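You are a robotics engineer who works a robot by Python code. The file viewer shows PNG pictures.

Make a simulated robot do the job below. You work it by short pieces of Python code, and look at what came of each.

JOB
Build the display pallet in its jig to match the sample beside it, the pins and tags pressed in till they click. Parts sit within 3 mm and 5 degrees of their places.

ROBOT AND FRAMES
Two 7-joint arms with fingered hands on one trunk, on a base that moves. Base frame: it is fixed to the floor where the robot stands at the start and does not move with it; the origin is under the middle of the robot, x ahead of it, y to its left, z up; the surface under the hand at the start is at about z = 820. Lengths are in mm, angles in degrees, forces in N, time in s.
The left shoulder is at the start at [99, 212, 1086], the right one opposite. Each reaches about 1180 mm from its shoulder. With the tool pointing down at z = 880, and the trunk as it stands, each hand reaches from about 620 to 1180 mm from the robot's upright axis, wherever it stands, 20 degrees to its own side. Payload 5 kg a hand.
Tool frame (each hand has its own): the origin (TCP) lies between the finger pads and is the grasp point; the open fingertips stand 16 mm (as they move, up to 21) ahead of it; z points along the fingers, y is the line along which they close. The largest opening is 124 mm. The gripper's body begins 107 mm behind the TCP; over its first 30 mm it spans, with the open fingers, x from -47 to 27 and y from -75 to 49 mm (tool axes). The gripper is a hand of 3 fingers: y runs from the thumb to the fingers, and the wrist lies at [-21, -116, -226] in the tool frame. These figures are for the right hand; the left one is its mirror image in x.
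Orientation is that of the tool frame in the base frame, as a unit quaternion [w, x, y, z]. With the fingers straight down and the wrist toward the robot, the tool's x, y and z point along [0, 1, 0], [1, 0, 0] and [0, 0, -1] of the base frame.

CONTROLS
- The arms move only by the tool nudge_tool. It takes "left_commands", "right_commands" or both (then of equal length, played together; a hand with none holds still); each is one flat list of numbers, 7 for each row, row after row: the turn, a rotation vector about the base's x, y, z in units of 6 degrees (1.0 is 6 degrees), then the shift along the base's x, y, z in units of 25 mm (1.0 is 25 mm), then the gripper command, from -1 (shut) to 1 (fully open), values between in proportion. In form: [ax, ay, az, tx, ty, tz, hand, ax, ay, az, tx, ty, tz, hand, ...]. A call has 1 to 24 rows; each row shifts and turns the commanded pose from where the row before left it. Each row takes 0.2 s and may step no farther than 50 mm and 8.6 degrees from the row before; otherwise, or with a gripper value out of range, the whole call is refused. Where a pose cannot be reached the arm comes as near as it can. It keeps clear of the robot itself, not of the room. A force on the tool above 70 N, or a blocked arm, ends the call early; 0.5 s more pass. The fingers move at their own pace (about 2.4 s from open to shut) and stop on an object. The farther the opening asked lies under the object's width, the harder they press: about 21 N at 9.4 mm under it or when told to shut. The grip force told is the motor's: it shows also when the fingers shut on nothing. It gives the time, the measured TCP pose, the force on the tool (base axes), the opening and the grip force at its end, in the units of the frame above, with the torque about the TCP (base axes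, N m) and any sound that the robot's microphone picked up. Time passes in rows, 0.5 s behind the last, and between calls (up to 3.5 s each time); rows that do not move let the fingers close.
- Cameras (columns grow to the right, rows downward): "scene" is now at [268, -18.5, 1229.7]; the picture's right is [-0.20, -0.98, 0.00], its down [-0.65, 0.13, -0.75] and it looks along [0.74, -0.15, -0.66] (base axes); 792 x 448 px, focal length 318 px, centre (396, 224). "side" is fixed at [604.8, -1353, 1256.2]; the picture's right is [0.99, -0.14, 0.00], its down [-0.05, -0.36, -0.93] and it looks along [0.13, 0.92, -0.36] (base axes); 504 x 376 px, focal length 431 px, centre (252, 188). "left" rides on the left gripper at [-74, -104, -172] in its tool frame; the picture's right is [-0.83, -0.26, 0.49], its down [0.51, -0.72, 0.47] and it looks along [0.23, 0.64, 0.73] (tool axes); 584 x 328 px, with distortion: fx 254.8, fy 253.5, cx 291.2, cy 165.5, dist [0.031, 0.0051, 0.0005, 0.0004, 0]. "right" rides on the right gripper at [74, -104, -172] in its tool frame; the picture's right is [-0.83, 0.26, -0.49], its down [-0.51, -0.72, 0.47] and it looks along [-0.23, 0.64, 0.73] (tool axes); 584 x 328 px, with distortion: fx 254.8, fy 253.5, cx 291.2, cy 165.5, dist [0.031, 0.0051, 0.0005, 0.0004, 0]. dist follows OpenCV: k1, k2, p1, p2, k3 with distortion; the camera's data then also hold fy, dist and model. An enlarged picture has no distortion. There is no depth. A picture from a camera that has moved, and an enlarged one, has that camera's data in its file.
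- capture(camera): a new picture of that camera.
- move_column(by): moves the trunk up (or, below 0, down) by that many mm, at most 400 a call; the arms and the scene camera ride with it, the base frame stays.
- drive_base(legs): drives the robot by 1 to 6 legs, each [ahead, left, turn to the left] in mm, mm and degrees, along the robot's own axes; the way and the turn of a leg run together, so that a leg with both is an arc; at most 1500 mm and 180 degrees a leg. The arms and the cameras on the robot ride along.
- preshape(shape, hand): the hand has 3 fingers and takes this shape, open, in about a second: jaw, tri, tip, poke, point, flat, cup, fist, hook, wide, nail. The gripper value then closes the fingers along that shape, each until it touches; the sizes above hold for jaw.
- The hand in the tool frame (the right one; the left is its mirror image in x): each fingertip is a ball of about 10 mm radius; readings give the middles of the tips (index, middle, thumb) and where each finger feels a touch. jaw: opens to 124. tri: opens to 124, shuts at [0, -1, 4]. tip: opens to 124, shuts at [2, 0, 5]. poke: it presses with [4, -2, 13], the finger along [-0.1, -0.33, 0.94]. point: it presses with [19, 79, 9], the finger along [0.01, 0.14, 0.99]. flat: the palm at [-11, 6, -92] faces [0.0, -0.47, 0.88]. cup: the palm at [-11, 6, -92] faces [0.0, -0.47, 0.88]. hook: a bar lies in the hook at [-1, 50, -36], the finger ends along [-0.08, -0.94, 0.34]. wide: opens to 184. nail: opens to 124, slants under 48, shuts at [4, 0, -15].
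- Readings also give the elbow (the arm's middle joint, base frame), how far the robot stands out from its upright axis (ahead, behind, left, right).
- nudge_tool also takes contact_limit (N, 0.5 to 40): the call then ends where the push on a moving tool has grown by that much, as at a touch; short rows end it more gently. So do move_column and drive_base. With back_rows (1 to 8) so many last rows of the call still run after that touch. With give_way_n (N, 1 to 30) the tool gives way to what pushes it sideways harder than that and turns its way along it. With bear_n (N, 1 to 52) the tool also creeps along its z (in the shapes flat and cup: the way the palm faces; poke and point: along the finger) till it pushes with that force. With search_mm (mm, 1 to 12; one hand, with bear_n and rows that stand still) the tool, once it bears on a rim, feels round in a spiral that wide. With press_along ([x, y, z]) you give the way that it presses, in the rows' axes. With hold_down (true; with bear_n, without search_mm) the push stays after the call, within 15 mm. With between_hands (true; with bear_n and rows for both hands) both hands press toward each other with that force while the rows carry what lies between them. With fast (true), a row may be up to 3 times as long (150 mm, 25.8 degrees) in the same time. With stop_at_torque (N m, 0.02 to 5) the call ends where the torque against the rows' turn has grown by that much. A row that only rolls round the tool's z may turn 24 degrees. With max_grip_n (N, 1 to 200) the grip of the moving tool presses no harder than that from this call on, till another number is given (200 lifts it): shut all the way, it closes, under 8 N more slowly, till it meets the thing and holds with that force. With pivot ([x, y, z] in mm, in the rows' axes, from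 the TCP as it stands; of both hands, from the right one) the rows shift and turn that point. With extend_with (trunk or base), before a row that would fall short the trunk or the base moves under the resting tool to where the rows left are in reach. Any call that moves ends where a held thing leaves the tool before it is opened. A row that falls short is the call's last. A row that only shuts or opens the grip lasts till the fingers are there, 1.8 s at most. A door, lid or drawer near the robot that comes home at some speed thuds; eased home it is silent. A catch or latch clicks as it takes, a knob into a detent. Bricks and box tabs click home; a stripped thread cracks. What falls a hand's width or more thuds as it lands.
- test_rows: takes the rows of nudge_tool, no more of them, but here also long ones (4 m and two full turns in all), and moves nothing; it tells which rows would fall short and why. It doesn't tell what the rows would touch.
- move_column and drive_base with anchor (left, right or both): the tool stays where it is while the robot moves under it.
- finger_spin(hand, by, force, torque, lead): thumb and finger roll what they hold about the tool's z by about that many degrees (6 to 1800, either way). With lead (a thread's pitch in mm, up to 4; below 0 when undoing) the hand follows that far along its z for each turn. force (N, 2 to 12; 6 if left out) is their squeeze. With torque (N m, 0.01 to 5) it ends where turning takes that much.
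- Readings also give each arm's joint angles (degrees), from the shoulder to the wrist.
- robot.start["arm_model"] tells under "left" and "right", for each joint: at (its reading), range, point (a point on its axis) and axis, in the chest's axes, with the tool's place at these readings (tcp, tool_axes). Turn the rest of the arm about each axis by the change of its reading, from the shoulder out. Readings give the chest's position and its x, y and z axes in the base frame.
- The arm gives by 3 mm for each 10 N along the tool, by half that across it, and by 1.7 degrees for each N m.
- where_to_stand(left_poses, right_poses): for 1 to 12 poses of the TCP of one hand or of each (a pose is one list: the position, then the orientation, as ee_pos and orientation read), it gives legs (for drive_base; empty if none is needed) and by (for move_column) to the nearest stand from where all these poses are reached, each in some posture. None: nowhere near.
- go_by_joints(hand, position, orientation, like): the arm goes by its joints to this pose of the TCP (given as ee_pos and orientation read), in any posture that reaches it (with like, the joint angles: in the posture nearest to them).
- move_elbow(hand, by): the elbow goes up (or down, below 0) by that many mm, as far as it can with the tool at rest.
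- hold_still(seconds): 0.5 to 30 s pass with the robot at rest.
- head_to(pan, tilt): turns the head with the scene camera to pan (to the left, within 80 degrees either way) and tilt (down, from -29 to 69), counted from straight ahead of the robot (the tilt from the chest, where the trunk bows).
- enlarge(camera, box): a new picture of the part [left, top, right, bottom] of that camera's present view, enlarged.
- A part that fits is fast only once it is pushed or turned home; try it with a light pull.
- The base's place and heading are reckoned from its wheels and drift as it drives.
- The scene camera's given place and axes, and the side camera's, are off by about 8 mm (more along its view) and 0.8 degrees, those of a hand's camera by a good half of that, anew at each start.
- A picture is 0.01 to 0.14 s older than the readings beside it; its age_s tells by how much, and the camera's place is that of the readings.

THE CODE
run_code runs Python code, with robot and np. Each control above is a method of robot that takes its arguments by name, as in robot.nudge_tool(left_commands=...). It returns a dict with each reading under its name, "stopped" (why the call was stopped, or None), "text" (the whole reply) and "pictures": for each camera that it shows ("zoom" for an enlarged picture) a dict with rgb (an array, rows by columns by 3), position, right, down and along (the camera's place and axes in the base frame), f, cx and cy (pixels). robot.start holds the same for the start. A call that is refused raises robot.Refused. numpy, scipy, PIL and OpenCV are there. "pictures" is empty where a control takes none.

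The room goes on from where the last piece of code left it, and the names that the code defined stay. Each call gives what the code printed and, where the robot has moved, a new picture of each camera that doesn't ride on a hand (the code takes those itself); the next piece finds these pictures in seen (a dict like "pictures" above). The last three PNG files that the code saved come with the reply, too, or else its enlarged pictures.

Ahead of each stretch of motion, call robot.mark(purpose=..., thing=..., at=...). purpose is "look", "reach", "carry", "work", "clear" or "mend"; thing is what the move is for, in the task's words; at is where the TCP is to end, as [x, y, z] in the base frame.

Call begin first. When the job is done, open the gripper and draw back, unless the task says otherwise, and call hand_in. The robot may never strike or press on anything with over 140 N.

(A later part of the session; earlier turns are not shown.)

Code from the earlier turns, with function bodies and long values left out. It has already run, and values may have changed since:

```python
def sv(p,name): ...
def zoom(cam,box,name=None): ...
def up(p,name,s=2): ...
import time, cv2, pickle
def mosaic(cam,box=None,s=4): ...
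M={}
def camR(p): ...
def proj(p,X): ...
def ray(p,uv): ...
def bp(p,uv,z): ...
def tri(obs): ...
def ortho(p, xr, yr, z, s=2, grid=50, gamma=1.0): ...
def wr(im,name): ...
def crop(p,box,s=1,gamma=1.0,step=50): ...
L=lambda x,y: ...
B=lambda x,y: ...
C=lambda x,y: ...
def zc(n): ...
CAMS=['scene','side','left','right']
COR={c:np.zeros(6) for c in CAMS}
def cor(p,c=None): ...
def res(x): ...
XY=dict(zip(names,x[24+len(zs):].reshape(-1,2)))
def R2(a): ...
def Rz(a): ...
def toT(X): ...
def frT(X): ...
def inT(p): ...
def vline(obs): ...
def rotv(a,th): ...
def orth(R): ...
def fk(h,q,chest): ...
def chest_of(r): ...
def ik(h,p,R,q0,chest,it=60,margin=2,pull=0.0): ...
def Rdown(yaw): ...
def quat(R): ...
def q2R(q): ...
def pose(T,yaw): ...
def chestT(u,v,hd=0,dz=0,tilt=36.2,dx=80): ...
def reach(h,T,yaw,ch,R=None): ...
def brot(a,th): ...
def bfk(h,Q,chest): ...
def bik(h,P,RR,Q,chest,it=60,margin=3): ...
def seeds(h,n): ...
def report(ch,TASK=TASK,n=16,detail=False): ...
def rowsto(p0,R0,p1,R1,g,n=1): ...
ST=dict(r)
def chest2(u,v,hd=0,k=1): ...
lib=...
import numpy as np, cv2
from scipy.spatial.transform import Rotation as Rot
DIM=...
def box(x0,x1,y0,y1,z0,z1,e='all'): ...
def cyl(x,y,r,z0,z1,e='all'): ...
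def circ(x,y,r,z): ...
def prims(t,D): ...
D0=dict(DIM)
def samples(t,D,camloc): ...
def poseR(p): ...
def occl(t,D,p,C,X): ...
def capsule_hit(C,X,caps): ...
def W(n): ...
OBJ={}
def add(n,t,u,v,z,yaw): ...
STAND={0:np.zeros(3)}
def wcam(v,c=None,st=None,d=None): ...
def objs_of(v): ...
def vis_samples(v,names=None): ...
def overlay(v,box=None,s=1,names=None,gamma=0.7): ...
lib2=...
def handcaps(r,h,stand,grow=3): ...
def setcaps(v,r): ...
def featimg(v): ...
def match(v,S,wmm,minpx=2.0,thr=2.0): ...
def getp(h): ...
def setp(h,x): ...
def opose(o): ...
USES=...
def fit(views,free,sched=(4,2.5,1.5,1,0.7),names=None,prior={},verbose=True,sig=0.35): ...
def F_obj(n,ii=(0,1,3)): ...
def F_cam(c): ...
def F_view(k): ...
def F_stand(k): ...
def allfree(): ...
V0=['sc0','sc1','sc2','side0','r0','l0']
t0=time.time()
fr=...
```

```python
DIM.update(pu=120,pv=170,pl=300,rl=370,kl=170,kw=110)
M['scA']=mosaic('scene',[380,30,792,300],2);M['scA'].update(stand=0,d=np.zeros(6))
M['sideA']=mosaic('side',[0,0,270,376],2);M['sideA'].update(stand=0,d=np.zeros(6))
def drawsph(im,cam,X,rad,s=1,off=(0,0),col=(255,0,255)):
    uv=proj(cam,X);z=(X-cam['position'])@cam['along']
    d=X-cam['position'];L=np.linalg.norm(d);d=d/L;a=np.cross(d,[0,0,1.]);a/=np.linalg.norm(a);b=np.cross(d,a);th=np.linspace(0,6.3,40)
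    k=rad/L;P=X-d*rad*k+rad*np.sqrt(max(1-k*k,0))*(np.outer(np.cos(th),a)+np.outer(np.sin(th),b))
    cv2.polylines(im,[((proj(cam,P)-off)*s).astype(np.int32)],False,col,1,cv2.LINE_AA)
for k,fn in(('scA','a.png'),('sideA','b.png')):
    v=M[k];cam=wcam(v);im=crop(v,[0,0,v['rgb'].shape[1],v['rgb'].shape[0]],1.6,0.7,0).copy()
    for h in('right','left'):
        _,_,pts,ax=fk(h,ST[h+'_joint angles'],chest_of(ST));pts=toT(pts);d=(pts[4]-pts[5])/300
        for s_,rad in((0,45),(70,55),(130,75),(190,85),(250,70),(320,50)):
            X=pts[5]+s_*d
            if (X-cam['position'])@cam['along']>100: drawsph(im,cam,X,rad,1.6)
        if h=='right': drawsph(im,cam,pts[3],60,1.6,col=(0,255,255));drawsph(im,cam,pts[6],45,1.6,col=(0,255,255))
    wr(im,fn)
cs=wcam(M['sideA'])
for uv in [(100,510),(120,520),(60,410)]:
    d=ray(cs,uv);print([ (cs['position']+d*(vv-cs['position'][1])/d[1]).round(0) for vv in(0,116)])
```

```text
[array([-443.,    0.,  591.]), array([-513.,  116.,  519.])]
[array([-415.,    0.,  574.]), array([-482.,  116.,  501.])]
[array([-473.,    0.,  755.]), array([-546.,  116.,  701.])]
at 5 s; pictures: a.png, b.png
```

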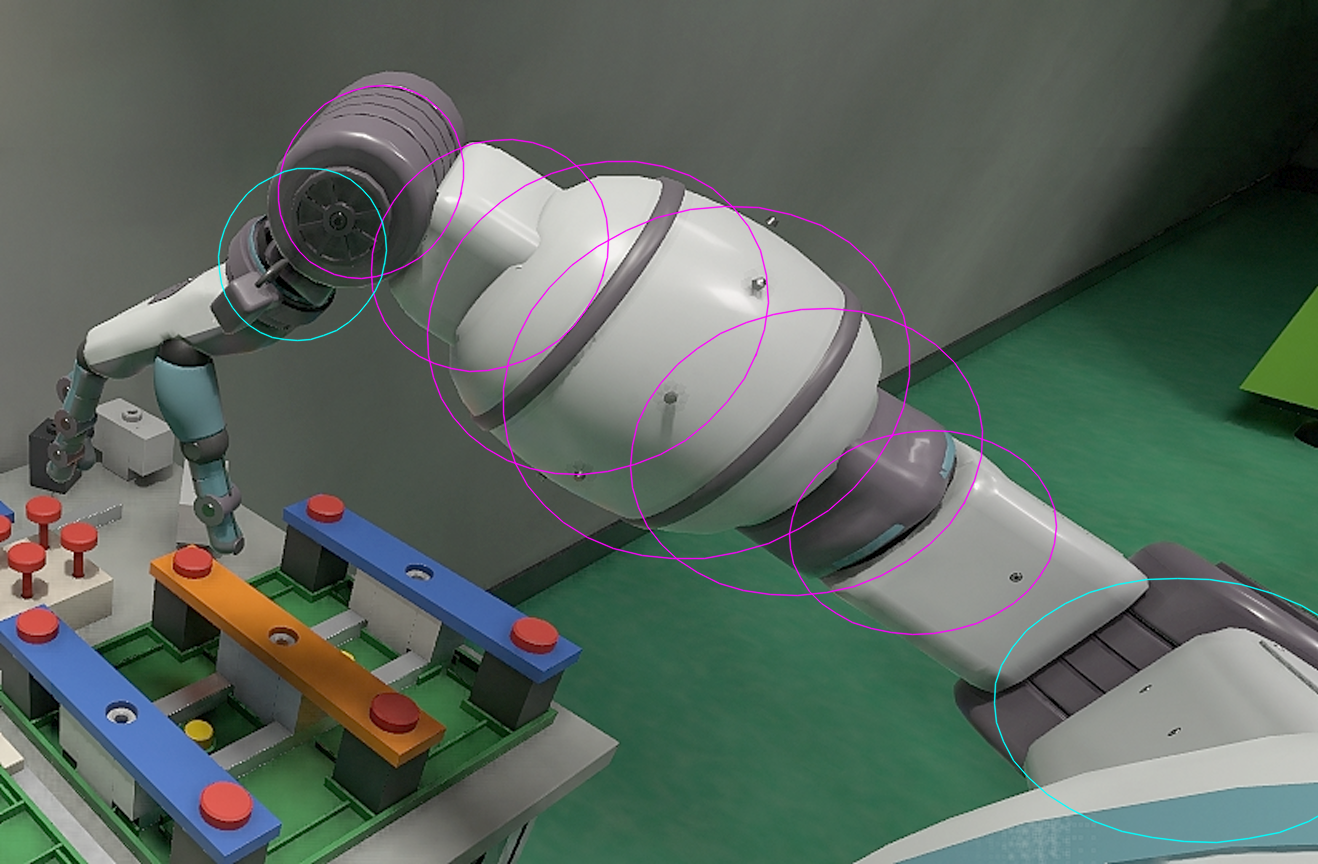

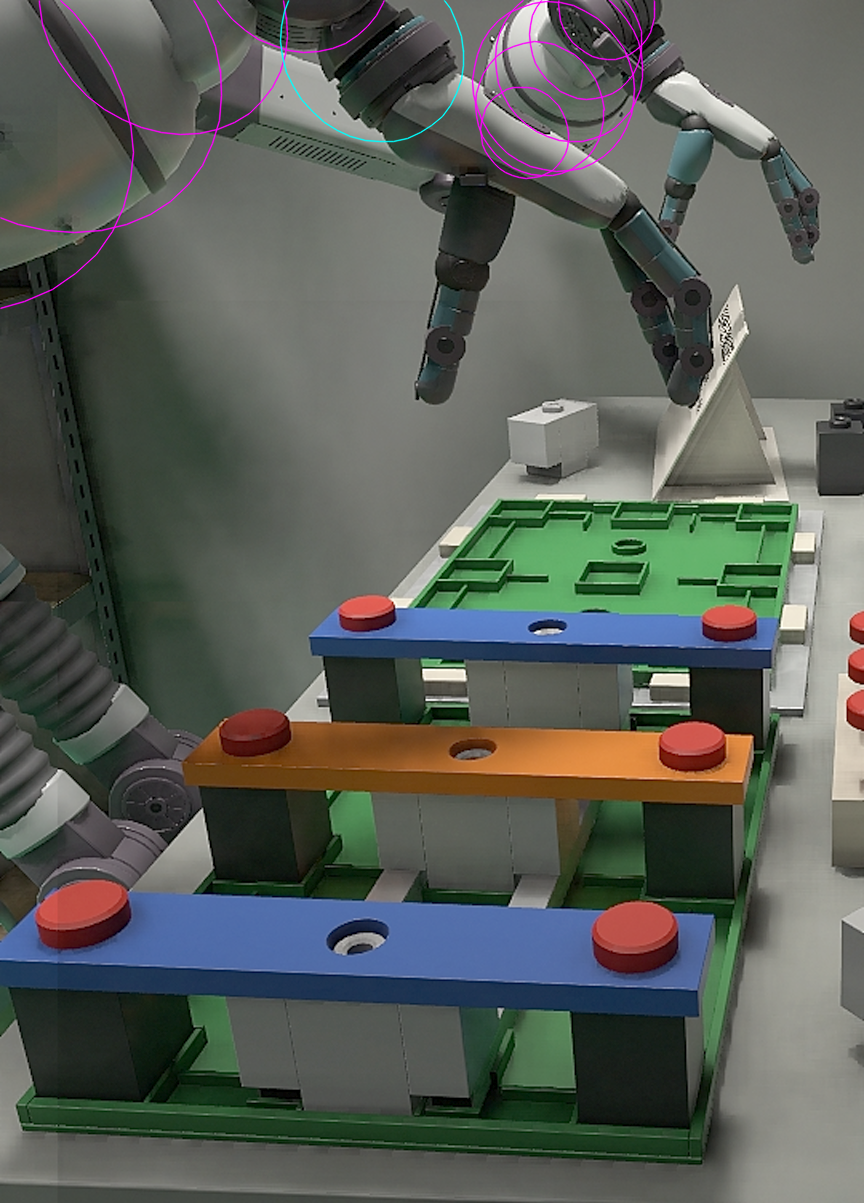

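```python
c2=wcam(M['sc2']);c0=wcam(M['sc0']);cl=wcam(M['l0']);cH=wcam(M['sideH']);cS=wcam(M['side0'])
print(tri([(c0,(322.5,143)),(cl,L(467,810)),(cH,(1121/1.2,499/1.2))]))
print(tri([(c0,(114,156)),(cH,(1106/1.2,428/1.2))]))
SG=dict(tr=np.array([94,266,999.]),tl=np.array([56,564,999.]),fr=np.array([-6,252,824.]),fl=np.array([-43,551,824.]),br=np.array([134,271,824.]),bl=np.array([97,569,824.]))
pts_=[]
for s in np.linspace(0,1,31):
    t_=SG['tr']*(1-s)+SG['tl']*s;f_=SG['fr']*(1-s)+SG['fl']*s;b_=SG['br']*(1-s)+SG['bl']*s
    for k in np.linspace(0,1,21): pts_+=[t_*k+f_*(1-k),(0.9*t_+0.1*f_)*k+b_*(1-k)]
SIGNP=np.array(pts_)
from scipy.spatial import cKDTree
SIGNT=cKDTree(SIGNP)
WALL=510
def handsph(h,w):
    sx=1 if h=='right' else -1;o=np.clip(w/124,0,1);S=[]
    def cap(a,b,r):
        a=np.array(a,float);b=np.array(b,float)
        for s in np.linspace(0,1,int(np.linalg.norm(b-a)/(0.7*r))+2):S.append([*(a+s*(b-a)),r])
    for tx,kx in((8,13),(-16,-19)):
        t=np.array([tx*sx,10+w/2,5]);dip=t+[0,11-4*o,-17];pip=np.array([(tx+kx)/2*sx,46+30*o,-42-7*o]);mcp=[kx*sx,33,-99.]
        cap(t,t,10);cap(dip,pip,12);cap(pip,mcp,13)
    t=np.array([0,-10-w/2,4]);ip=t+[0,-10+15*o,-22];mcp=[3*sx,-42-15*o,-62.]
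    cap(t,t,10);cap(ip,mcp,13);cap(mcp,[0,-49,-120.],22)
    for x in(5,-20):cap([x*sx,25,-110.],[(x*0.8-8)*sx,-72,-160.],24)
    cap([-21*sx,-88,-185.],[-21*sx,-116,-226.],42);cap([74*sx,-104,-172],[30*sx,-104,-185],20)
    return np.array(S)
def armsph(pts,axs):
    d=(pts[4]-pts[5])/np.linalg.norm(pts[4]-pts[5]);S=[[*(pts[5]+s*d),r] for s,r in((0,45),(70,55),(130,76),(165,78),(195,76),(260,50),(320,50))]
    S+=[[*(pts[5]+k*35*axs[5]),45] for k in(-1,1)]
    S+=[[*(pts[3]+s*(pts[4]-pts[3])),60] for s in(0,.5)]+[[*(pts[3]+s*(pts[1]-pts[3])),55] for s in(.2,.4)]
    return np.array(S)
def clear_arm(S):
    ds=(SIGNT.query(S[:,:3])[0]-S[:,3]).min();dw=(WALL-S[:,0]-S[:,3]).min()
    over=S[:,0]+S[:,3]>-190;dz=(S[over,2]-S[over,3]).min()-925 if over.any() else 999
    return ds,dw,dz
def clear_hand(h,p,R,w):
    S=handsph(h,w);X=S[:,:3]@R.T+p
    return (SIGNT.query(X)[0]-S[:,3]).min(),(WALL-X[:,0]-S[:,3]).min()
def Rt(yaw,roll=0,pitch=0): return Rdown(yaw)@Rot.from_euler('YX',[roll,pitch],degrees=True).as_matrix()
def table(ch,TASK,n=40):
    for h in TASK:
        nm=list(TASK[h]);P=np.repeat([TASK[h][k][0] for k in nm],n,0).astype(float);RR=np.repeat([TASK[h][k][1] for k in nm],n,0)
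        Q,e,pts=bik(h,P,RR,seeds(h,len(P)),ch,it=45);_,_,_,axs=bfk(h,Q,ch)
        for i,k in enumerate(nm):
            I=np.arange(i*n,(i+1)*n);I=I[Q[I,5]<0];ok=I[e[I]<=1]
            hs,hw=clear_hand(h,np.array(TASK[h][k][0],float),TASK[h][k][1],TASK[h][k][2])
            if not len(ok): print(h,k,'SHORT %d'%e[I].min());continue
            ok=ok[np.argsort(pts[ok,3,2])];a,b=ok[0],ok[-1]
            print(h[0],k,'hand sign/wall %d %d'%(hs,hw),'| low elbow %d'%pts[a,3,2],np.round(clear_arm(armsph(pts[a],axs[a]))),'| high %d'%pts[b,3,2],np.round(clear_arm(armsph(pts[b],axs[b]))),Q[b].round(0))
T2={'right':dict(rail2=([351,-347,838],Rt(0),40),railN=([-38,0,850],Rt(0),40),tag2=([349,-122,840],Rt(0),45),tagR=([0,-85,852],Rt(0),45),G2=([263,-581,882],Rt(46),66),G2b=([263,-581,882],Rt(-44),120),G3=([425,-608,882],Rt(93),66),G3t=([425,-608,882],Rt(93,-15),66),G3b=([425,-608,882],Rt(3),116),B6=([450,-515,882],Rt(29.5),66),B6b=([450,-515,882],Rt(-60.5),66),B5=([429,-71,882],Rt(45),66),blue2=([429,-276,837],Rt(0),70),
  NR=([-120,-170,894],Rt(0),66),NM=([-120,0,894],Rt(0),66),NR90=([-120,-170,894],Rt(90),66),NM90=([-120,0,894],Rt(90),66),NL45=([-120,170,930],Rt(45),50),cR90=([0,-170,894],Rt(90),66),cM90=([0,0,894],Rt(90),66),cR=([0,-170,894],Rt(0),116),cM=([0,0,894],Rt(0),116)),
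 'left':dict(tag1=([456,192,840],Rt(0),40),tag1b=([456,192,840],Rt(60),40),tag1c=([456,192,840],Rt(45,10),40),tagL=([0,85,852],Rt(60),40),tagL0=([0,85,852],Rt(0),40),B1=([198,403,884],Rt(7),66),B2=([185,320,884],Rt(5.5),66),G1=([-131,368,882],Rt(-23),66),blue1=([287,364,837],Rt(5),70),orange=([397,187,837],Rt(0),70),NL=([-120,170,894],Rt(0),66),NL90=([-120,170,894],Rt(-90),66),NM90=([-120,0,894],Rt(-90),66),FL=([120,170,894],Rt(0),66),cL90=([0,170,894],Rt(-90),66),cM90=([0,0,915],Rt(-90),66))}
print(Rt(93,-15).round(2))
for a in[(-500,-150,0,1),(-470,-150,0,1.3)]:
    print(a);table(chest2(*a),T2)
```

```text
5.   46.]
r B5 hand sign/wall 398 11 | low elbow 1011 [412.  91.  27.] | high 1134 [443.  80. 110.] [ 94.  13. -74.  56.  71. -51.  -5.]
r blue2 hand sign/wall 502 5 | low elbow 938 [497. 150. -46.] | high 1102 [532. 131.  69.] [ 87.  28. -73.  71.  40. -60.  49.]
right NR SHORT 46
r NM hand sign/wall 251 555 | low elbow 811 [390. 684. 162.] | high 1136 [382. 437. 118.] [  96.    7. -105.  133.   36. -112.  123.]
r NR90 hand sign/wall 376 567 | low elbow 816 [548. 536. -25.] | high 1413 [530. 499. 136.] [ 136.   34. -144.  139.   39.  -16.   40.]
r NM90 hand sign/wall 225 567 | low elbow 815 [399. 536. -26.] | high 980 [385. 526.  -4.] [ 69.  25. -72. 130.  55. -74.   2.]
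r NL45 hand sign/wall 125 563 | low elbow 847 [325. 626.  29.] | high 944 [315. 558. -40.] [  67.   -2.  -77.  120.   19. -100.   49.]
r cR90 hand sign/wall 355 447 | low elbow 833 [ 513.  418. -114.] | high 1156 [522. 411. 126.] [ 91.  49. -87. 124.  82. -51. -20.]
r cM90 hand sign/wall 187 447 | low elbow 839 [ 355.  418. -109.] | high 1234 [356. 406. 149.] [ 108.   26. -106.  116.   76.  -39.    3.]
r cR hand sign/wall 392 422 | low elbow 808 [443. 574. -29.] | high 1049 [469. 538.  64.] [  76.   38.  -80.  137.   23. -101.   86.]
r cM hand sign/wall 237 422 | low elbow 834 [ 316.  562. -113.] | high 1005 [324. 510.  20.] [  76.   14.  -81.  124.   19. -111.   88.]
l tag1 hand sign/wall 218 -14 | low elbow 971 [ 33. 119. -13.] | high 1224 [ 84. 108.  83.] [ 106.   39. -107.   62.   72.  -36.   37.]
l tag1b hand sign/wall 289 4 | low elbow 998 [120.  80.  12.] | high 1212 [122.  67.  75.] [ 105.   28. -106.   54.   56.  -72.   99.]
l tag1c hand sign/wall 299 -11 | low elbow 1006 [130.  73.  19.] | high 1219 [133.  59.  74.] [ 106.   26. -109.   52.   58.  -69.   82.]
l tagL hand sign/wall 103 460 | low elbow 805 [259. 531. -56.] | high 1339 [190. 490. 101.] [ 125.   40. -138.  134.   53.  -90.  161.]
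l tagL0 hand sign/wall 137 441 | low elbow 805 [209. 577. -55.] | high 1241 [195. 553.  86.] [ 106.   69. -118.  139.   21.  -66.   91.]
l B1 hand sign/wall 35 236 | low elbow 876 [  17.  370. -109.] | high 1274 [ 52. 368. 125.] [ 116.   78. -114.   99.   59.  -38.   45.]
l B2 hand sign/wall 20 249 | low elbow 863 [  28.  381. -121.] | high 1283 [ 57. 375. 122.] [ 120.   76. -120.  108.   50.  -42.   58.]
l G1 hand sign/wall 72 564 | low elbow 824 [259. 686. 138.] | high 1464 [264. 674. 138.] [ 40. 117. -68. 129. -27.  -0. 109.]
l blue1 hand sign/wall 67 146 | low elbow 896 [-60. 281. -89.] | high 1332 [ 34. 273.  75.] [ 129.   58. -144.   86.   63.  -22.   59.]
l orange hand sign/wall 163 37 | low elbow 925 [  7. 180. -60.] | high 1316 [ 94. 160.  74.] [ 122.   39. -136.   76.   69.  -25.   60.]
left NL SHORT 59
l NL90 hand sign/wall 127 567 | low elbow 886 [152. 546.   6.] | high 1535 [162. 533. 139.] [ -15.  137.  -16.  132. -156.  -22. -151.]
l NM90 hand sign/wall 229 567 | low elbow 838 [192. 539. -16.] | high 1480 [226. 531. 136.] [ -29.  139.   12.  140. -152.   -0. -141.]
l FL hand sign/wall 55 315 | low elbow 825 [ 111.  453. -121.] | high 1273 [122. 434. 129.] [ 115.   72. -115.  124.   39.  -53.   73.]
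l cL90 hand sign/wall 41 447 | low elbow 891 [ 69. 427. -37.] | high 1255 [ 69. 430. 130.] [ 102.   80. -100.  117.  114.  -53.  -67.]
l cM90 hand sign/wall 174 447 | low elbow 859 [120. 419. -88.] | high 1352 [143. 419. 155.] [ 133.   58. -134.  125.  112.  -31.  -46.]
(-470, -150, 0, 1.3)
r rail2 hand sign/wall 540 90 | low elbow 927 [549. 229. -58.] | high 1089 [579. 209.  63.] [ 67.  38. -60.  87.  32. -62.  47.]
r railN hand sign/wall 233 479 | low elbow 868 [319. 602. -16.] | high 1081 [321. 482.  67.] [  76.   14. -100.  122.   18. -103.  105.]
r tag2 hand sign/wall 328 91 | low elbow 944 [358. 223. -40.] | high 1135 [370. 206.  76.] [ 81.  21. -83.  81.  31. -66.  69.]
r tagR hand sign/wall 307 440 | low elbow 864 [363. 566. -31.] | high 985 [385. 553.   1.] [  55.   26.  -77.  126.    4. -101.   79.]
r G2 hand sign/wall 806 178 | low elbow 955 [708. 262. -29.] | high 1450 [901. 241. 118.] [ -48.  137.   11.   83. -153.  -24. -108.]
r G2b hand sign/wall 718 172 | low elbow 912 [651. 287. -72.] | high 1441 [625. 280. 117.] [125. -15. 144.  99. -33. -16. -91.]
right G3 SHORT 33
right G3t SHORT 2
r G3b hand sign/wall 817 -2 | low elbow 1016 [701. 145.  31.] | high 1260 [579. 128. 117.] [100. -10. 107.  64. -52. -55. -77.]
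r B6 hand sign/wall 783 -15 | low elbow 1048 [701. 101.  61.] | high 1356 [686.  79. 117.] [114.   1. 144.  55. -84. -48. -99.]
r B6b hand sign/wall 711 7 | low elbow 1032 [601.  83.  47.] | high 1320 [535.  81. 121.] [ 109.  -19.  126.   59. -142.  -29.   50.]
r B5 hand sign/wall 398 11 | low elbow 1040 [415.  92.  55.] | high 1132 [443.  81. 106.] [ 81.  11. -65.  57.  61. -53.  -7.]
r blue2 hand sign/wall 502 5 | low elbow 974 [504. 149. -11.] | high 1112 [532. 131.  71.] [ 76.  27. -67.  71.  34. -58.  47.]
right NR SHORT 30
r NM hand sign/wall 251 555 | low elbow 865 [395. 680. 165.] | high 1130 [383. 446. 113.] [  84.    8. -108.  131.   26. -112.  120.]
r NR90 hand sign/wall 376 567 | low elbow 865 [542. 542.  -6.] | high 1370 [531. 487. 138.] [-63. 141.  42. 137.  38. -23.  32.]
r NM90 hand sign/wall 225 567 | low elbow 866 [399. 536.  -5.] | high 1118 [382. 496. 109.] [ 78.  28. -94. 128.  50. -56.  13.]
r NL45 hand sign/wall 125 563 | low elbow 886 [323. 624.  42.] | high 1161 [314. 432. 149.] [  88.   -1. -102.  119.   30.  -83.   79.]
r cR90 hand sign/wall 355 447 | low elbow 872 [510. 423. -55.] | high 1402 [524. 409. 147.] [-59. 144.  43. 123.  81. -14.  -7.]
r cM90 hand sign/wall 187 447 | low elbow 883 [353. 419. -74.] | high 1166 [358. 409. 128.] [ 86.  28. -94. 115.  66. -49.  -2.]
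r cR hand sign/wall 392 422 | low elbow 864 [445. 571.  -6.] | high 1081 [469. 542.  92.] [ 67.  39. -84. 135.  15. -97.  87.]
r cM hand sign/wall 237 422 | low elbow 872 [313. 565.  -3.] | high 1277 [309. 401. 132.] [ 103.    9. -116.  122.   38.  -90.  124.]
l tag1 hand sign/wall 218 -14 | low elbow 1007 [ 45. 117.  20.] | high 1287 [113. 105.  81.] [ 104.   37. -120.   61.   73.  -27.   45.]
l tag1b hand sign/wall 289 4 | low elbow 1030 [123.  81.  33.] | high 1281 [156.  63.  75.] [ 103.   25. -122.   54.   65.  -63.  107.]
l tag1c hand sign/wall 299 -11 | low elbow 1038 [129.  75.  37.] | high 1261 [152.  57.  75.] [ 100.   25. -115.   52.   59.  -65.   87.]
l tagL hand sign/wall 103 460 | low elbow 865 [265. 536. -30.] | high 1259 [165. 504.  98.] [  98.   48. -120.  132.   40. -101.  153.]
l tagL0 hand sign/wall 137 441 | low elbow 872 [210. 575. -14.] | high 1258 [195. 553.  86.] [  89.   68. -113.  136.   12.  -66.   93.]
l B1 hand sign/wall 35 236 | low elbow 918 [ 34. 372. -46.] | high 1306 [ 51. 366. 123.] [  97.   78. -104.   98.   52.  -35.   50.]
l B2 hand sign/wall 20 249 | low elbow 897 [ 44. 384. -64.] | high 1317 [ 56. 374. 121.] [ 105.   76. -115.  107.   42.  -39.   64.]
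l G1 hand sign/wall 72 564 | low elbow 869 [260. 680. 138.] | high 1550 [256. 657. 134.] [162.  51. 136. 126. -77. -36. 169.]
l blue1 hand sign/wall 67 146 | low elbow 933 [-47. 282. -52.] | high 1364 [ 31. 270.  73.] [ 119.   57. -144.   85.   50.  -18.   72.]
l orange hand sign/wall 163 37 | low elbow 961 [ 22. 178. -24.] | high 1359 [110. 157.  72.] [ 115.   36. -142.   75.   59.  -20.   74.]
left NL SHORT 44
l NL90 hand sign/wall 127 567 | low elbow 924 [155. 551.  34.] | high 1535 [158. 531. 142.] [ -28.  132.  -13.  130. -153.  -17. -159.]
l NM90 hand sign/wall 229 567 | low elbow 882 [193. 545.   2.] | high 1334 [195. 531. 142.] [ 113.   66. -134.  138.   74.  -28.  -22.]
l FL hand sign/wall 55 315 | low elbow 874 [111. 451. -54.] | high 1270 [122. 434. 130.] [ 85.  73. -94. 123.  31. -54.  72.]
l cL90 hand sign/wall 41 447 | low elbow 924 [ 69. 431.  14.] | high 1334 [ 70. 434. 129.] [ 114.   77. -126.  116.  117.  -43.  -73.]
l cM90 hand sign/wall 174 447 | low elbow 892 [140. 423. -33.] | high 1298 [145. 417. 157.] [ 101.   64. -109.  125.   95.  -39.  -40.]
at 5 s; pictures: none, as the robot has not moved
```

```python
LOG=[]
def upd(r,tag=''):
    global ST
    ST={k:r[k] for k in r if k not in('pictures',)};LOG.append((tag,ST));return r
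upd(dict(ST),'col')
d=R2(-10.74+5.37)@np.array([110.6,-146.6]);print(d)
robot.mark(purpose="reach",thing="the stand in front of the jig",at=[float(v) for v in frT([57,-568,1080])])
r=upd(robot.drive_base(legs=[[float(d[0]),float(d[1]),-10.7]]),'drive');print(r['text'])
r=upd(robot.head_to(pan=-5,tilt=52),'head');print(r['text'])
```

```text
[  96.39473008 -156.30731273]
time: 7.2
left_ee_pos: [810.4, -234.0, 1072.0]
left_orientation: [0.0, 0.77, 0.638, -0.001]
left_wrist_force: [-0.4, 0.8, -0.6]
left_torque: [-0.03, -0.03, 0.0]
left_gripper_width: 123.7
left_gripper_force: 0.0
left_shape: jaw
left_fingertips: [[-9.0, 71.4, 4.5], [15.2, 71.5, 4.9], [-0.4, -70.9, 2.0]]
left_joint angles: [88.5, 34.2, -58.0, 112.8, 42.2, -97.4, 60.6]
left_elbow: [602.2, 207.0, 1126.4]
right_ee_pos: [544.0, -793.9, 1081.3]
right_orientation: [0.001, 0.769, 0.639, 0.0]
right_wrist_force: [-0.8, 1.2, -0.4]
right_torque: [-0.02, -0.01, -0.01]
right_gripper_width: 123.8
right_gripper_force: 0.1
right_shape: jaw
right_fingertips: [[9.2, 69.9, 4.1], [-16.1, 71.7, 4.9], [-0.2, -72.2, 1.3]]
right_joint angles: [13.1, 69.7, 28.0, 119.0, 67.6, -79.1, 18.6]
right_elbow: [21.4, -827.9, 1131.0]
trunk travel left (down, up): [-474.0, 89.0]
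robot x, y, heading: [81.0, -159.1, -10.7]
stands out: [825.0, 260.0, 548.0, 751.0]
chest position: [121.8, -167.2, 1291.7]
chest axes: [[0.9046, -0.1709, -0.3906], [0.185, 0.9827, -0.0016], [0.3841, -0.0708, 0.9206]]
head pan, tilt: [-45.1, 38.1]
time: 8.7
left_ee_pos: [809.4, -236.9, 1070.6]
left_orientation: [0.0, 0.77, 0.638, -0.001]
left_wrist_force: [-0.6, -0.5, -0.9]
left_torque: [0.03, -0.02, -0.01]
left_gripper_width: 123.7
left_gripper_force: 0.1
left_shape: jaw
left_fingertips: [[-9.0, 71.4, 4.5], [15.2, 71.5, 4.9], [-0.4, -70.9, 2.0]]
left_joint angles: [88.5, 34.2, -57.9, 112.8, 42.2, -97.4, 60.6]
left_elbow: [601.6, 204.4, 1127.8]
right_ee_pos: [545.0, -798.0, 1080.2]
right_orientation: [0.0, 0.77, 0.639, 0.0]
right_wrist_force: [0.3, 0.4, 0.2]
right_torque: [0.01, -0.02, 0.0]
right_gripper_width: 123.8
right_gripper_force: 0.0
right_shape: jaw
right_fingertips: [[9.2, 69.9, 4.1], [-16.1, 71.7, 4.9], [-0.2, -72.2, 1.3]]
right_joint angles: [13.1, 69.7, 28.0, 119.0, 67.6, -79.1, 18.6]
right_elbow: [22.6, -829.6, 1129.3]
trunk travel left (down, up): [-474.0, 89.0]
robot x, y, heading: [77.7, -162.2, -10.7]
stands out: [826.0, 260.0, 546.0, 753.0]
chest position: [121.6, -169.7, 1291.6]
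chest axes: [[0.9043, -0.1705, -0.3914], [0.1854, 0.9827, 0.0001], [0.3846, -0.0726, 0.9202]]
head pan, tilt: [-5.0, 52.0]
at 9 s; pictures: scene, side
```

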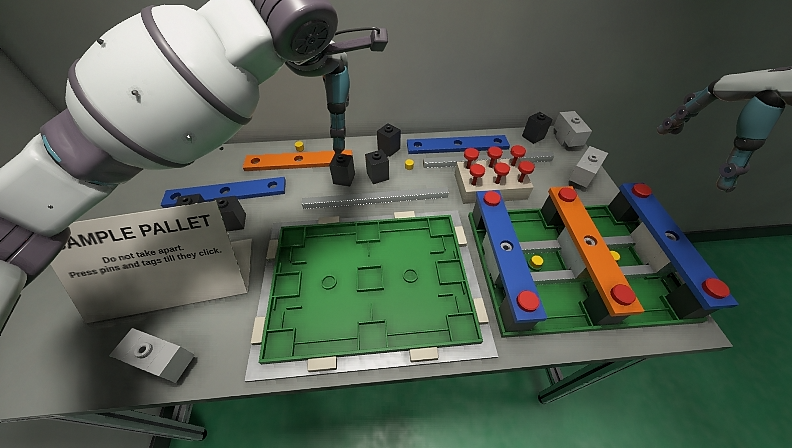

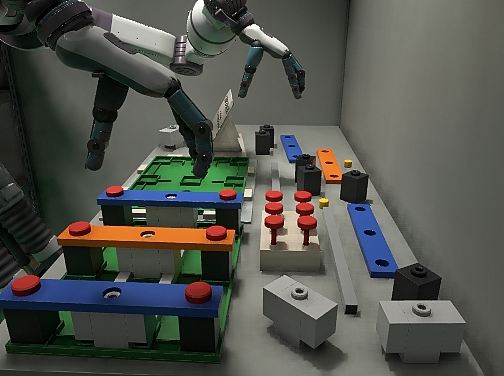

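```python
rr=robot.capture(camera='left');print({k:v for k,v in rr.items() if k!='pictures'})
CUR=1;STAND[1]=np.zeros(3)
def snap(name,cam,box=None,s=3):
    v=mosaic(cam,box,s);v.update(stand=CUR if cam!='side' else 0,d=np.zeros(6));M[name]=v
    v['caps']=[c for h in('left','right') for c in handcaps(ST,h,CUR)]
    C=wcam(v)['position']
    def far(a,b,rad):
        t=np.clip((C-a)@(b-a)/((b-a)@(b-a)),0,1);return np.linalg.norm(a+t*(b-a)-C)>rad+5
    v['caps']=[c for c in v['caps'] if far(*c)];v['rd']=dict(ST)
    return v
snap('sc3','scene',[0,60,760,400],4);snap('l1','left',None,3);snap('r1','right',None,3)
V1=['sc3','l1','r1']
fit(V1,F_stand(1),(10,7,5,3,2,1.5),names=[n for n in OBJ if OBJ[n]['t'] in('block','tee','plank','pin','tag')])
wr(overlay(M['sc3'],None,0.5),'a.png');wr(overlay(M['l1'],None,0.85),'b.png');wr(overlay(M['r1'],None,0.85),'c.png')
```

```text
{'stopped': None, 'text': 'taken', 'taken': ''}
stand 1 0.95(0.03) -2.30(0.03) -0.04(0.00)
at 9 s; pictures: a.png, b.png, c.png
```

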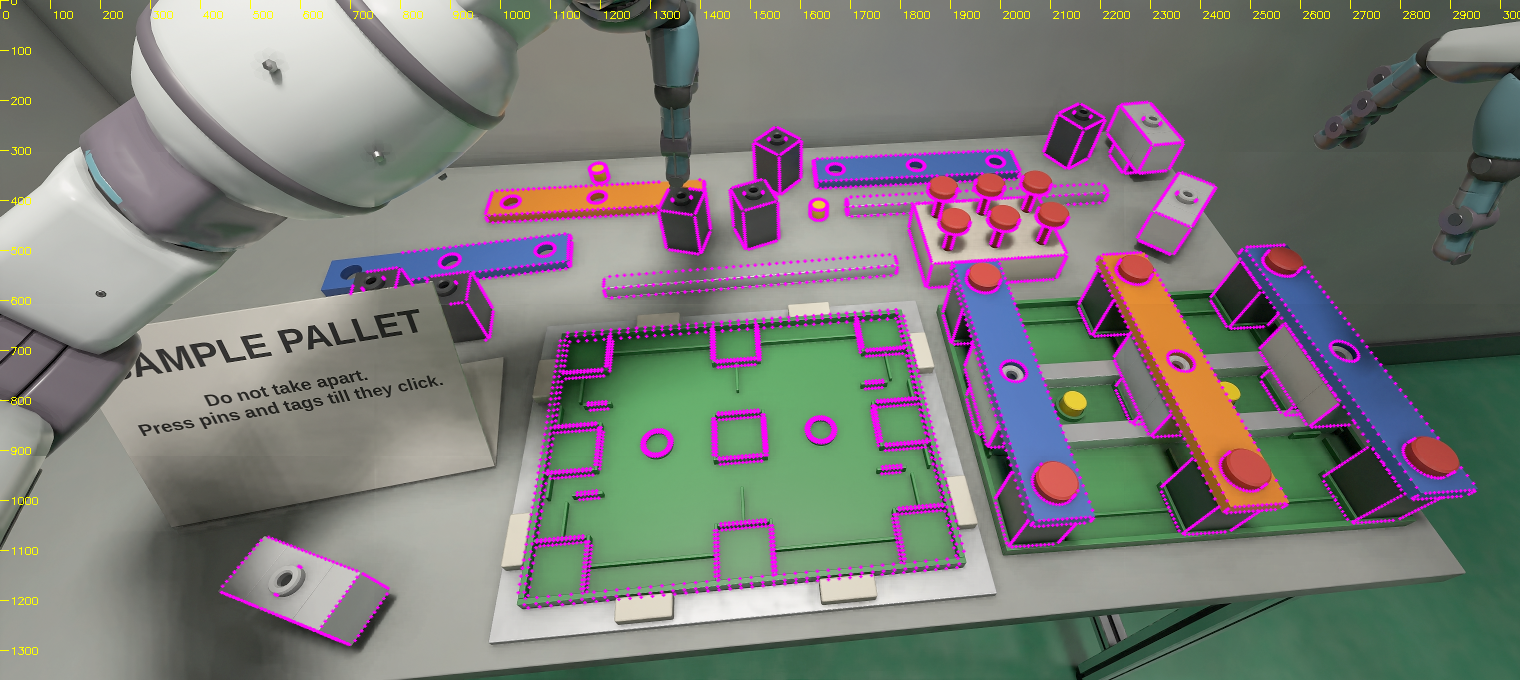

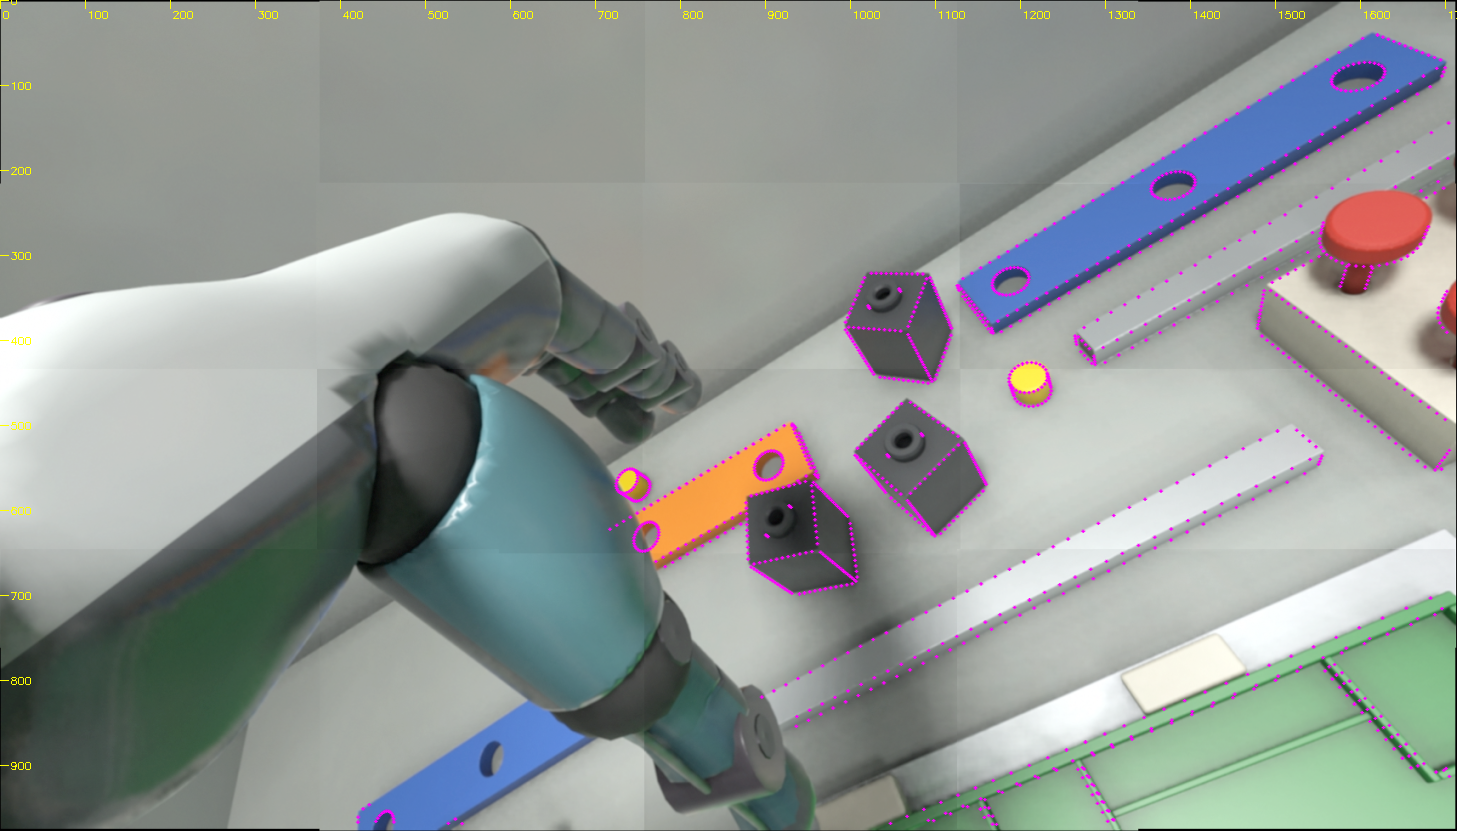

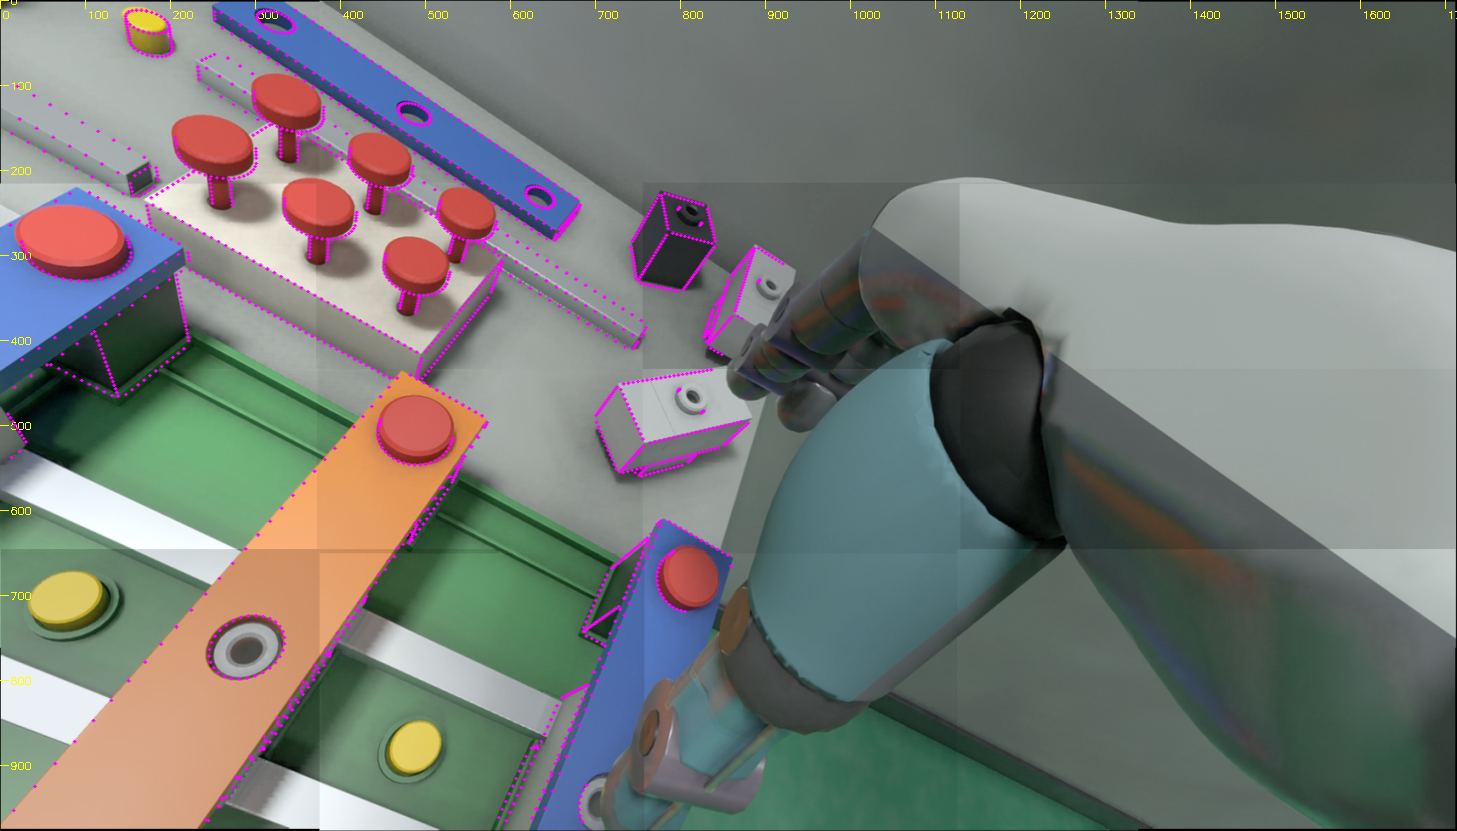

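```python
lib2=lib2.replace("(mcp,base,22)","(mcp,base,27)").replace("(ip,mcp,14)","(ip,mcp,16)");exec(lib2)
for k in M:
    if 'rd' in M[k]:
        v=M[k];st_=v['stand'] if v['cam']!='side' else 0;setcaps(v,v['rd'])
add('sTray','tray',7.7,-444.4,829,-0.77);add('sT1','tag',8.8,-359.4,829,0);add('sT2','tag',6.6,-529.4,829,0)
add('sR1','rail',46,-445,829,-0.77);add('sR2','rail',-30.6,-444,829,-0.77)
for n in('sTray','sR1','sR2'):OBJ[n]['skip']=True
for n in OBJ:
    if n[:2] in('sF','sN','sG'): OBJ[n]['p'][2]=829
VA=V0+V1
fr=allfree()+F_obj('sT1',(2,))+F_obj('sT2',(2,))+[('dim',d) for d in DIM if d not in('hr_','shl','sh','hdh','pu','pv','pl','rl','kl','kw')]+sum([F_cam(c) for c in CAMS],[])+sum([F_view(k) for k in VA if k!='side0'],[])+F_stand(1)
t0=time.time();st=fit(VA,fr,(2,1.2,0.8,0.7));print(time.time()-t0)
for k,uvs in(('r1',[(890/.85,712/.85),(1095/.85,828/.85)]),('sc3',[(2800,760),(3020,730)])):
    for uv in uvs: print(k,bp(wcam(M[k]),uv,0).round(0))
for k,h in(('r0','right'),('r1','right'),('l0','left'),('l1','left')):
    v=M[k];R=q2R(v['rd'][h+'_orientation']);print(k,(R.T@(v['position']-v['rd'][h+'_ee_pos'])).round(1),(R.T@v['along']).round(4),(R.T@v['right']).round(4), (fk(h,v['rd'][h+'_joint angles'],chest_of(v['rd']))[0]-v['rd'][h+'_ee_pos']).round(1))
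```

```text
obj tray 0.10(0.80) -0.02(0.86) 834.59(1.21) 0.31(0.09)
obj B1 199.41(1.02) 403.92(1.02) 7.08(0.35)
obj B2 186.35(0.94) 320.78(1.00) 5.52(0.20)
obj B3 315.73(0.81) 59.04(1.12) -16.41(0.16)
obj B4 319.13(0.81) -32.56(1.13) 18.56(0.16)
obj B5 430.41(0.82) -71.15(1.25) 44.92(0.20)
obj B6 451.30(1.12) -516.65(1.28) 29.36(0.25)
obj G1 -130.49(0.98) 369.30(0.83) 67.28(0.13)
obj G2 264.09(1.19) -582.49(1.08) -43.70(0.12)
obj G3 426.77(1.22) -609.71(1.25) 3.38(0.15)
obj blue1 288.78(0.98) 365.09(1.10) 94.84(0.10)
obj orange 398.84(0.86) 187.66(1.21) 89.91(0.10)
obj blue2 430.86(0.91) -276.46(1.25) 89.31(0.09)
obj rail1 232.80(0.80) -24.12(1.04) 1.24(0.09)
obj rail2 352.06(0.96) -347.92(1.17) -0.32(0.09)
obj tag1 457.85(0.87) 191.85(1.28)
obj tag2 350.40(0.83) -122.17(1.16)
obj pNL 226.71(0.90) -268.91(1.03) 906.45(1.21)
obj pNM 227.05(0.94) -328.94(1.03) 906.37(1.21)
obj pNR 227.39(0.99) -388.96(1.04) 906.37(1.21)
obj pFL 286.76(0.90) -268.60(1.09) 906.47(1.21)
obj pFM 287.09(0.95) -328.60(1.09) 906.34(1.21)
obj pFR 287.42(0.99) -388.66(1.10) 906.45(1.21)
obj holder 257.02(0.94) -328.75(1.06) 0.31(0.10)
obj sP1 10.84(0.90) -275.22(0.86) -0.80(0.09) 897.10(1.21)
obj spF1 130.88(0.90) -276.93(0.95) 910.63(1.21)
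obj spN1 -109.20(0.90) -273.56(0.82) 910.62(1.22)
obj sP2 8.40(1.04) -445.25(0.87) -0.80(0.10) 897.09(1.21)
obj spF2 128.46(1.05) -446.96(0.95) 910.49(1.21)
obj spN2 -111.63(1.04) -443.52(0.83) 910.52(1.22)
obj sP3 6.03(1.22) -615.30(0.87) -0.81(0.10) 897.12(1.21)
obj spF3 126.12(1.23) -617.09(0.96) 910.56(1.21)
obj spN3 -113.99(1.22) -613.64(0.84) 910.59(1.21)
obj sT1 9.62(0.97) -360.28(0.87) 827.20(1.23)
obj sT2 6.93(1.14) -530.11(0.88) 827.77(1.26)
dim  zt=822.95(1.21) ph=24.87(0.03) pw=2.25(0.06) hr=10.08(0.11) ho=10.39(0.12) ow=5.20(0.08) ri=12.59(0.13) ro=15.66(0.14) rh=6.06(0.19) bw=47.63(0.04) bh=69.12(0.06) sr=11.84(0.06) tl=99.79(0.14) tw=20.60(0.12) pwid=51.95(0.06) pth=13.31(0.05) phr=12.62(0.03) rw=20.41(0.10) rhh=18.13(0.10) tr=11.80(0.03) th=18.31(0.09) hdr=17.84(0.03) shr=4.80(0.04) gd=50.96(0.11) kh=44.23(0.09)
cam scene 0.01(0.04) -0.04(0.07) -0.06(0.07) -8.74(0.86) -0.29(1.04) -4.16(1.08)
cam side -0.86(0.01) -0.01(0.08) -0.13(0.03) 3.92(1.87) -7.41(1.20) -1.52(1.02)
cam left -0.10(0.08) -0.17(0.07) 0.15(0.08) 1.46(1.04) 0.96(1.03) -3.50(1.09)
cam right -0.00(0.07) 0.32(0.07) 0.15(0.08) 2.20(0.93) 2.97(1.03) 5.79(1.18)
view sc0 -0.00(0.04) -0.01(0.04) 0.00(0.04) -0.25(0.44) -0.23(0.40) 0.24(0.40)
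view sc1 -0.00(0.04) -0.01(0.04) 0.01(0.04) 0.03(0.39) 0.12(0.37) -0.20(0.36)
view sc2 0.00(0.04) -0.01(0.04) 0.01(0.04) 0.19(0.40) -0.02(0.38) -0.09(0.37)
view r0 0.07(0.06) 0.01(0.06) -0.01(0.06) -0.00(0.48) 0.12(0.49) -0.51(0.47)
view l0 -0.01(0.06) -0.01(0.06) 0.02(0.06) 0.08(0.49) -0.32(0.50) -0.04(0.47)
view sc3 0.00(0.04) 0.03(0.05) -0.02(0.05) -0.17(0.50) 0.12(0.45) 0.02(0.41)
view l1 0.00(0.06) -0.01(0.06) -0.01(0.06) 0.03(0.50) 0.39(0.51) -0.04(0.47)
view r1 -0.07(0.06) 0.01(0.06) 0.02(0.06) 0.16(0.49) 0.10(0.50) 0.66(0.47)
stand 1 1.42(0.56) -2.12(0.51) -0.07(0.05)
76.05961418151855
r1 [  537. -1526.     0.]
r1 [  513. -2214.     0.]
sc3 [  477. -1737.     0.]
sc3 [  497. -2070.     0.]
r0 [  74.  -104.3 -171.7] [-0.233   0.6407  0.7315] [-0.8302  0.2606 -0.4928] [-0.3 -0.7 -0.8]
r1 [  74.1 -104.4 -172.7] [-0.232   0.6421  0.7306] [-0.8303  0.2604 -0.4927] [ 0.2 -0.2  0.9]
l0 [ -74.9 -105.1 -169.9] [0.2321 0.6416 0.7311] [-0.8302 -0.2609  0.4926] [-0.8 -1.  -1.9]
l1 [ -74.3 -102.7 -170.9] [0.2326 0.6418 0.7308] [-0.8297 -0.2612  0.4933] [ 0.9 -0.1  1.3]
at 9 s; pictures: none, as the robot has not moved
```

```python
def drawl(im,cam,A,B_,off,s,col):
    P=np.linspace(A,B_,50);ok=(P-cam['position'])@cam['along']>50
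    cv2.polylines(im,[((proj(cam,P[ok])-off)*s*8).astype(np.int32)],False,col,1,cv2.LINE_AA,3)
ims=[]
for k,box in(('r1',[1000,770,1400,978]),('sc3',[2640,620,3040,828]),('scA',[440,160,824,368])):
    cam=wcam(M[k]);im=crop(M[k],box,3,0.5,0).copy()
    for u,col in((490,(255,0,0)),(510,(255,255,0)),(530,(0,255,255))): drawl(im,cam,[u,-1000,0],[u,-6000,0],box[:2],3,col)
    ims.append(cv2.resize(im,(1200,624)))
wr(np.vstack(ims[:2]),'a.png');wr(ims[2],'b.png')
cam=wcam(M['sc3']);box=[0,0,400,300];im=crop(M['sc3'],box,3,0.5,50).copy();wr(im,'c.png')
```

```text
at 9 s; pictures: a.png, b.png, c.png
```

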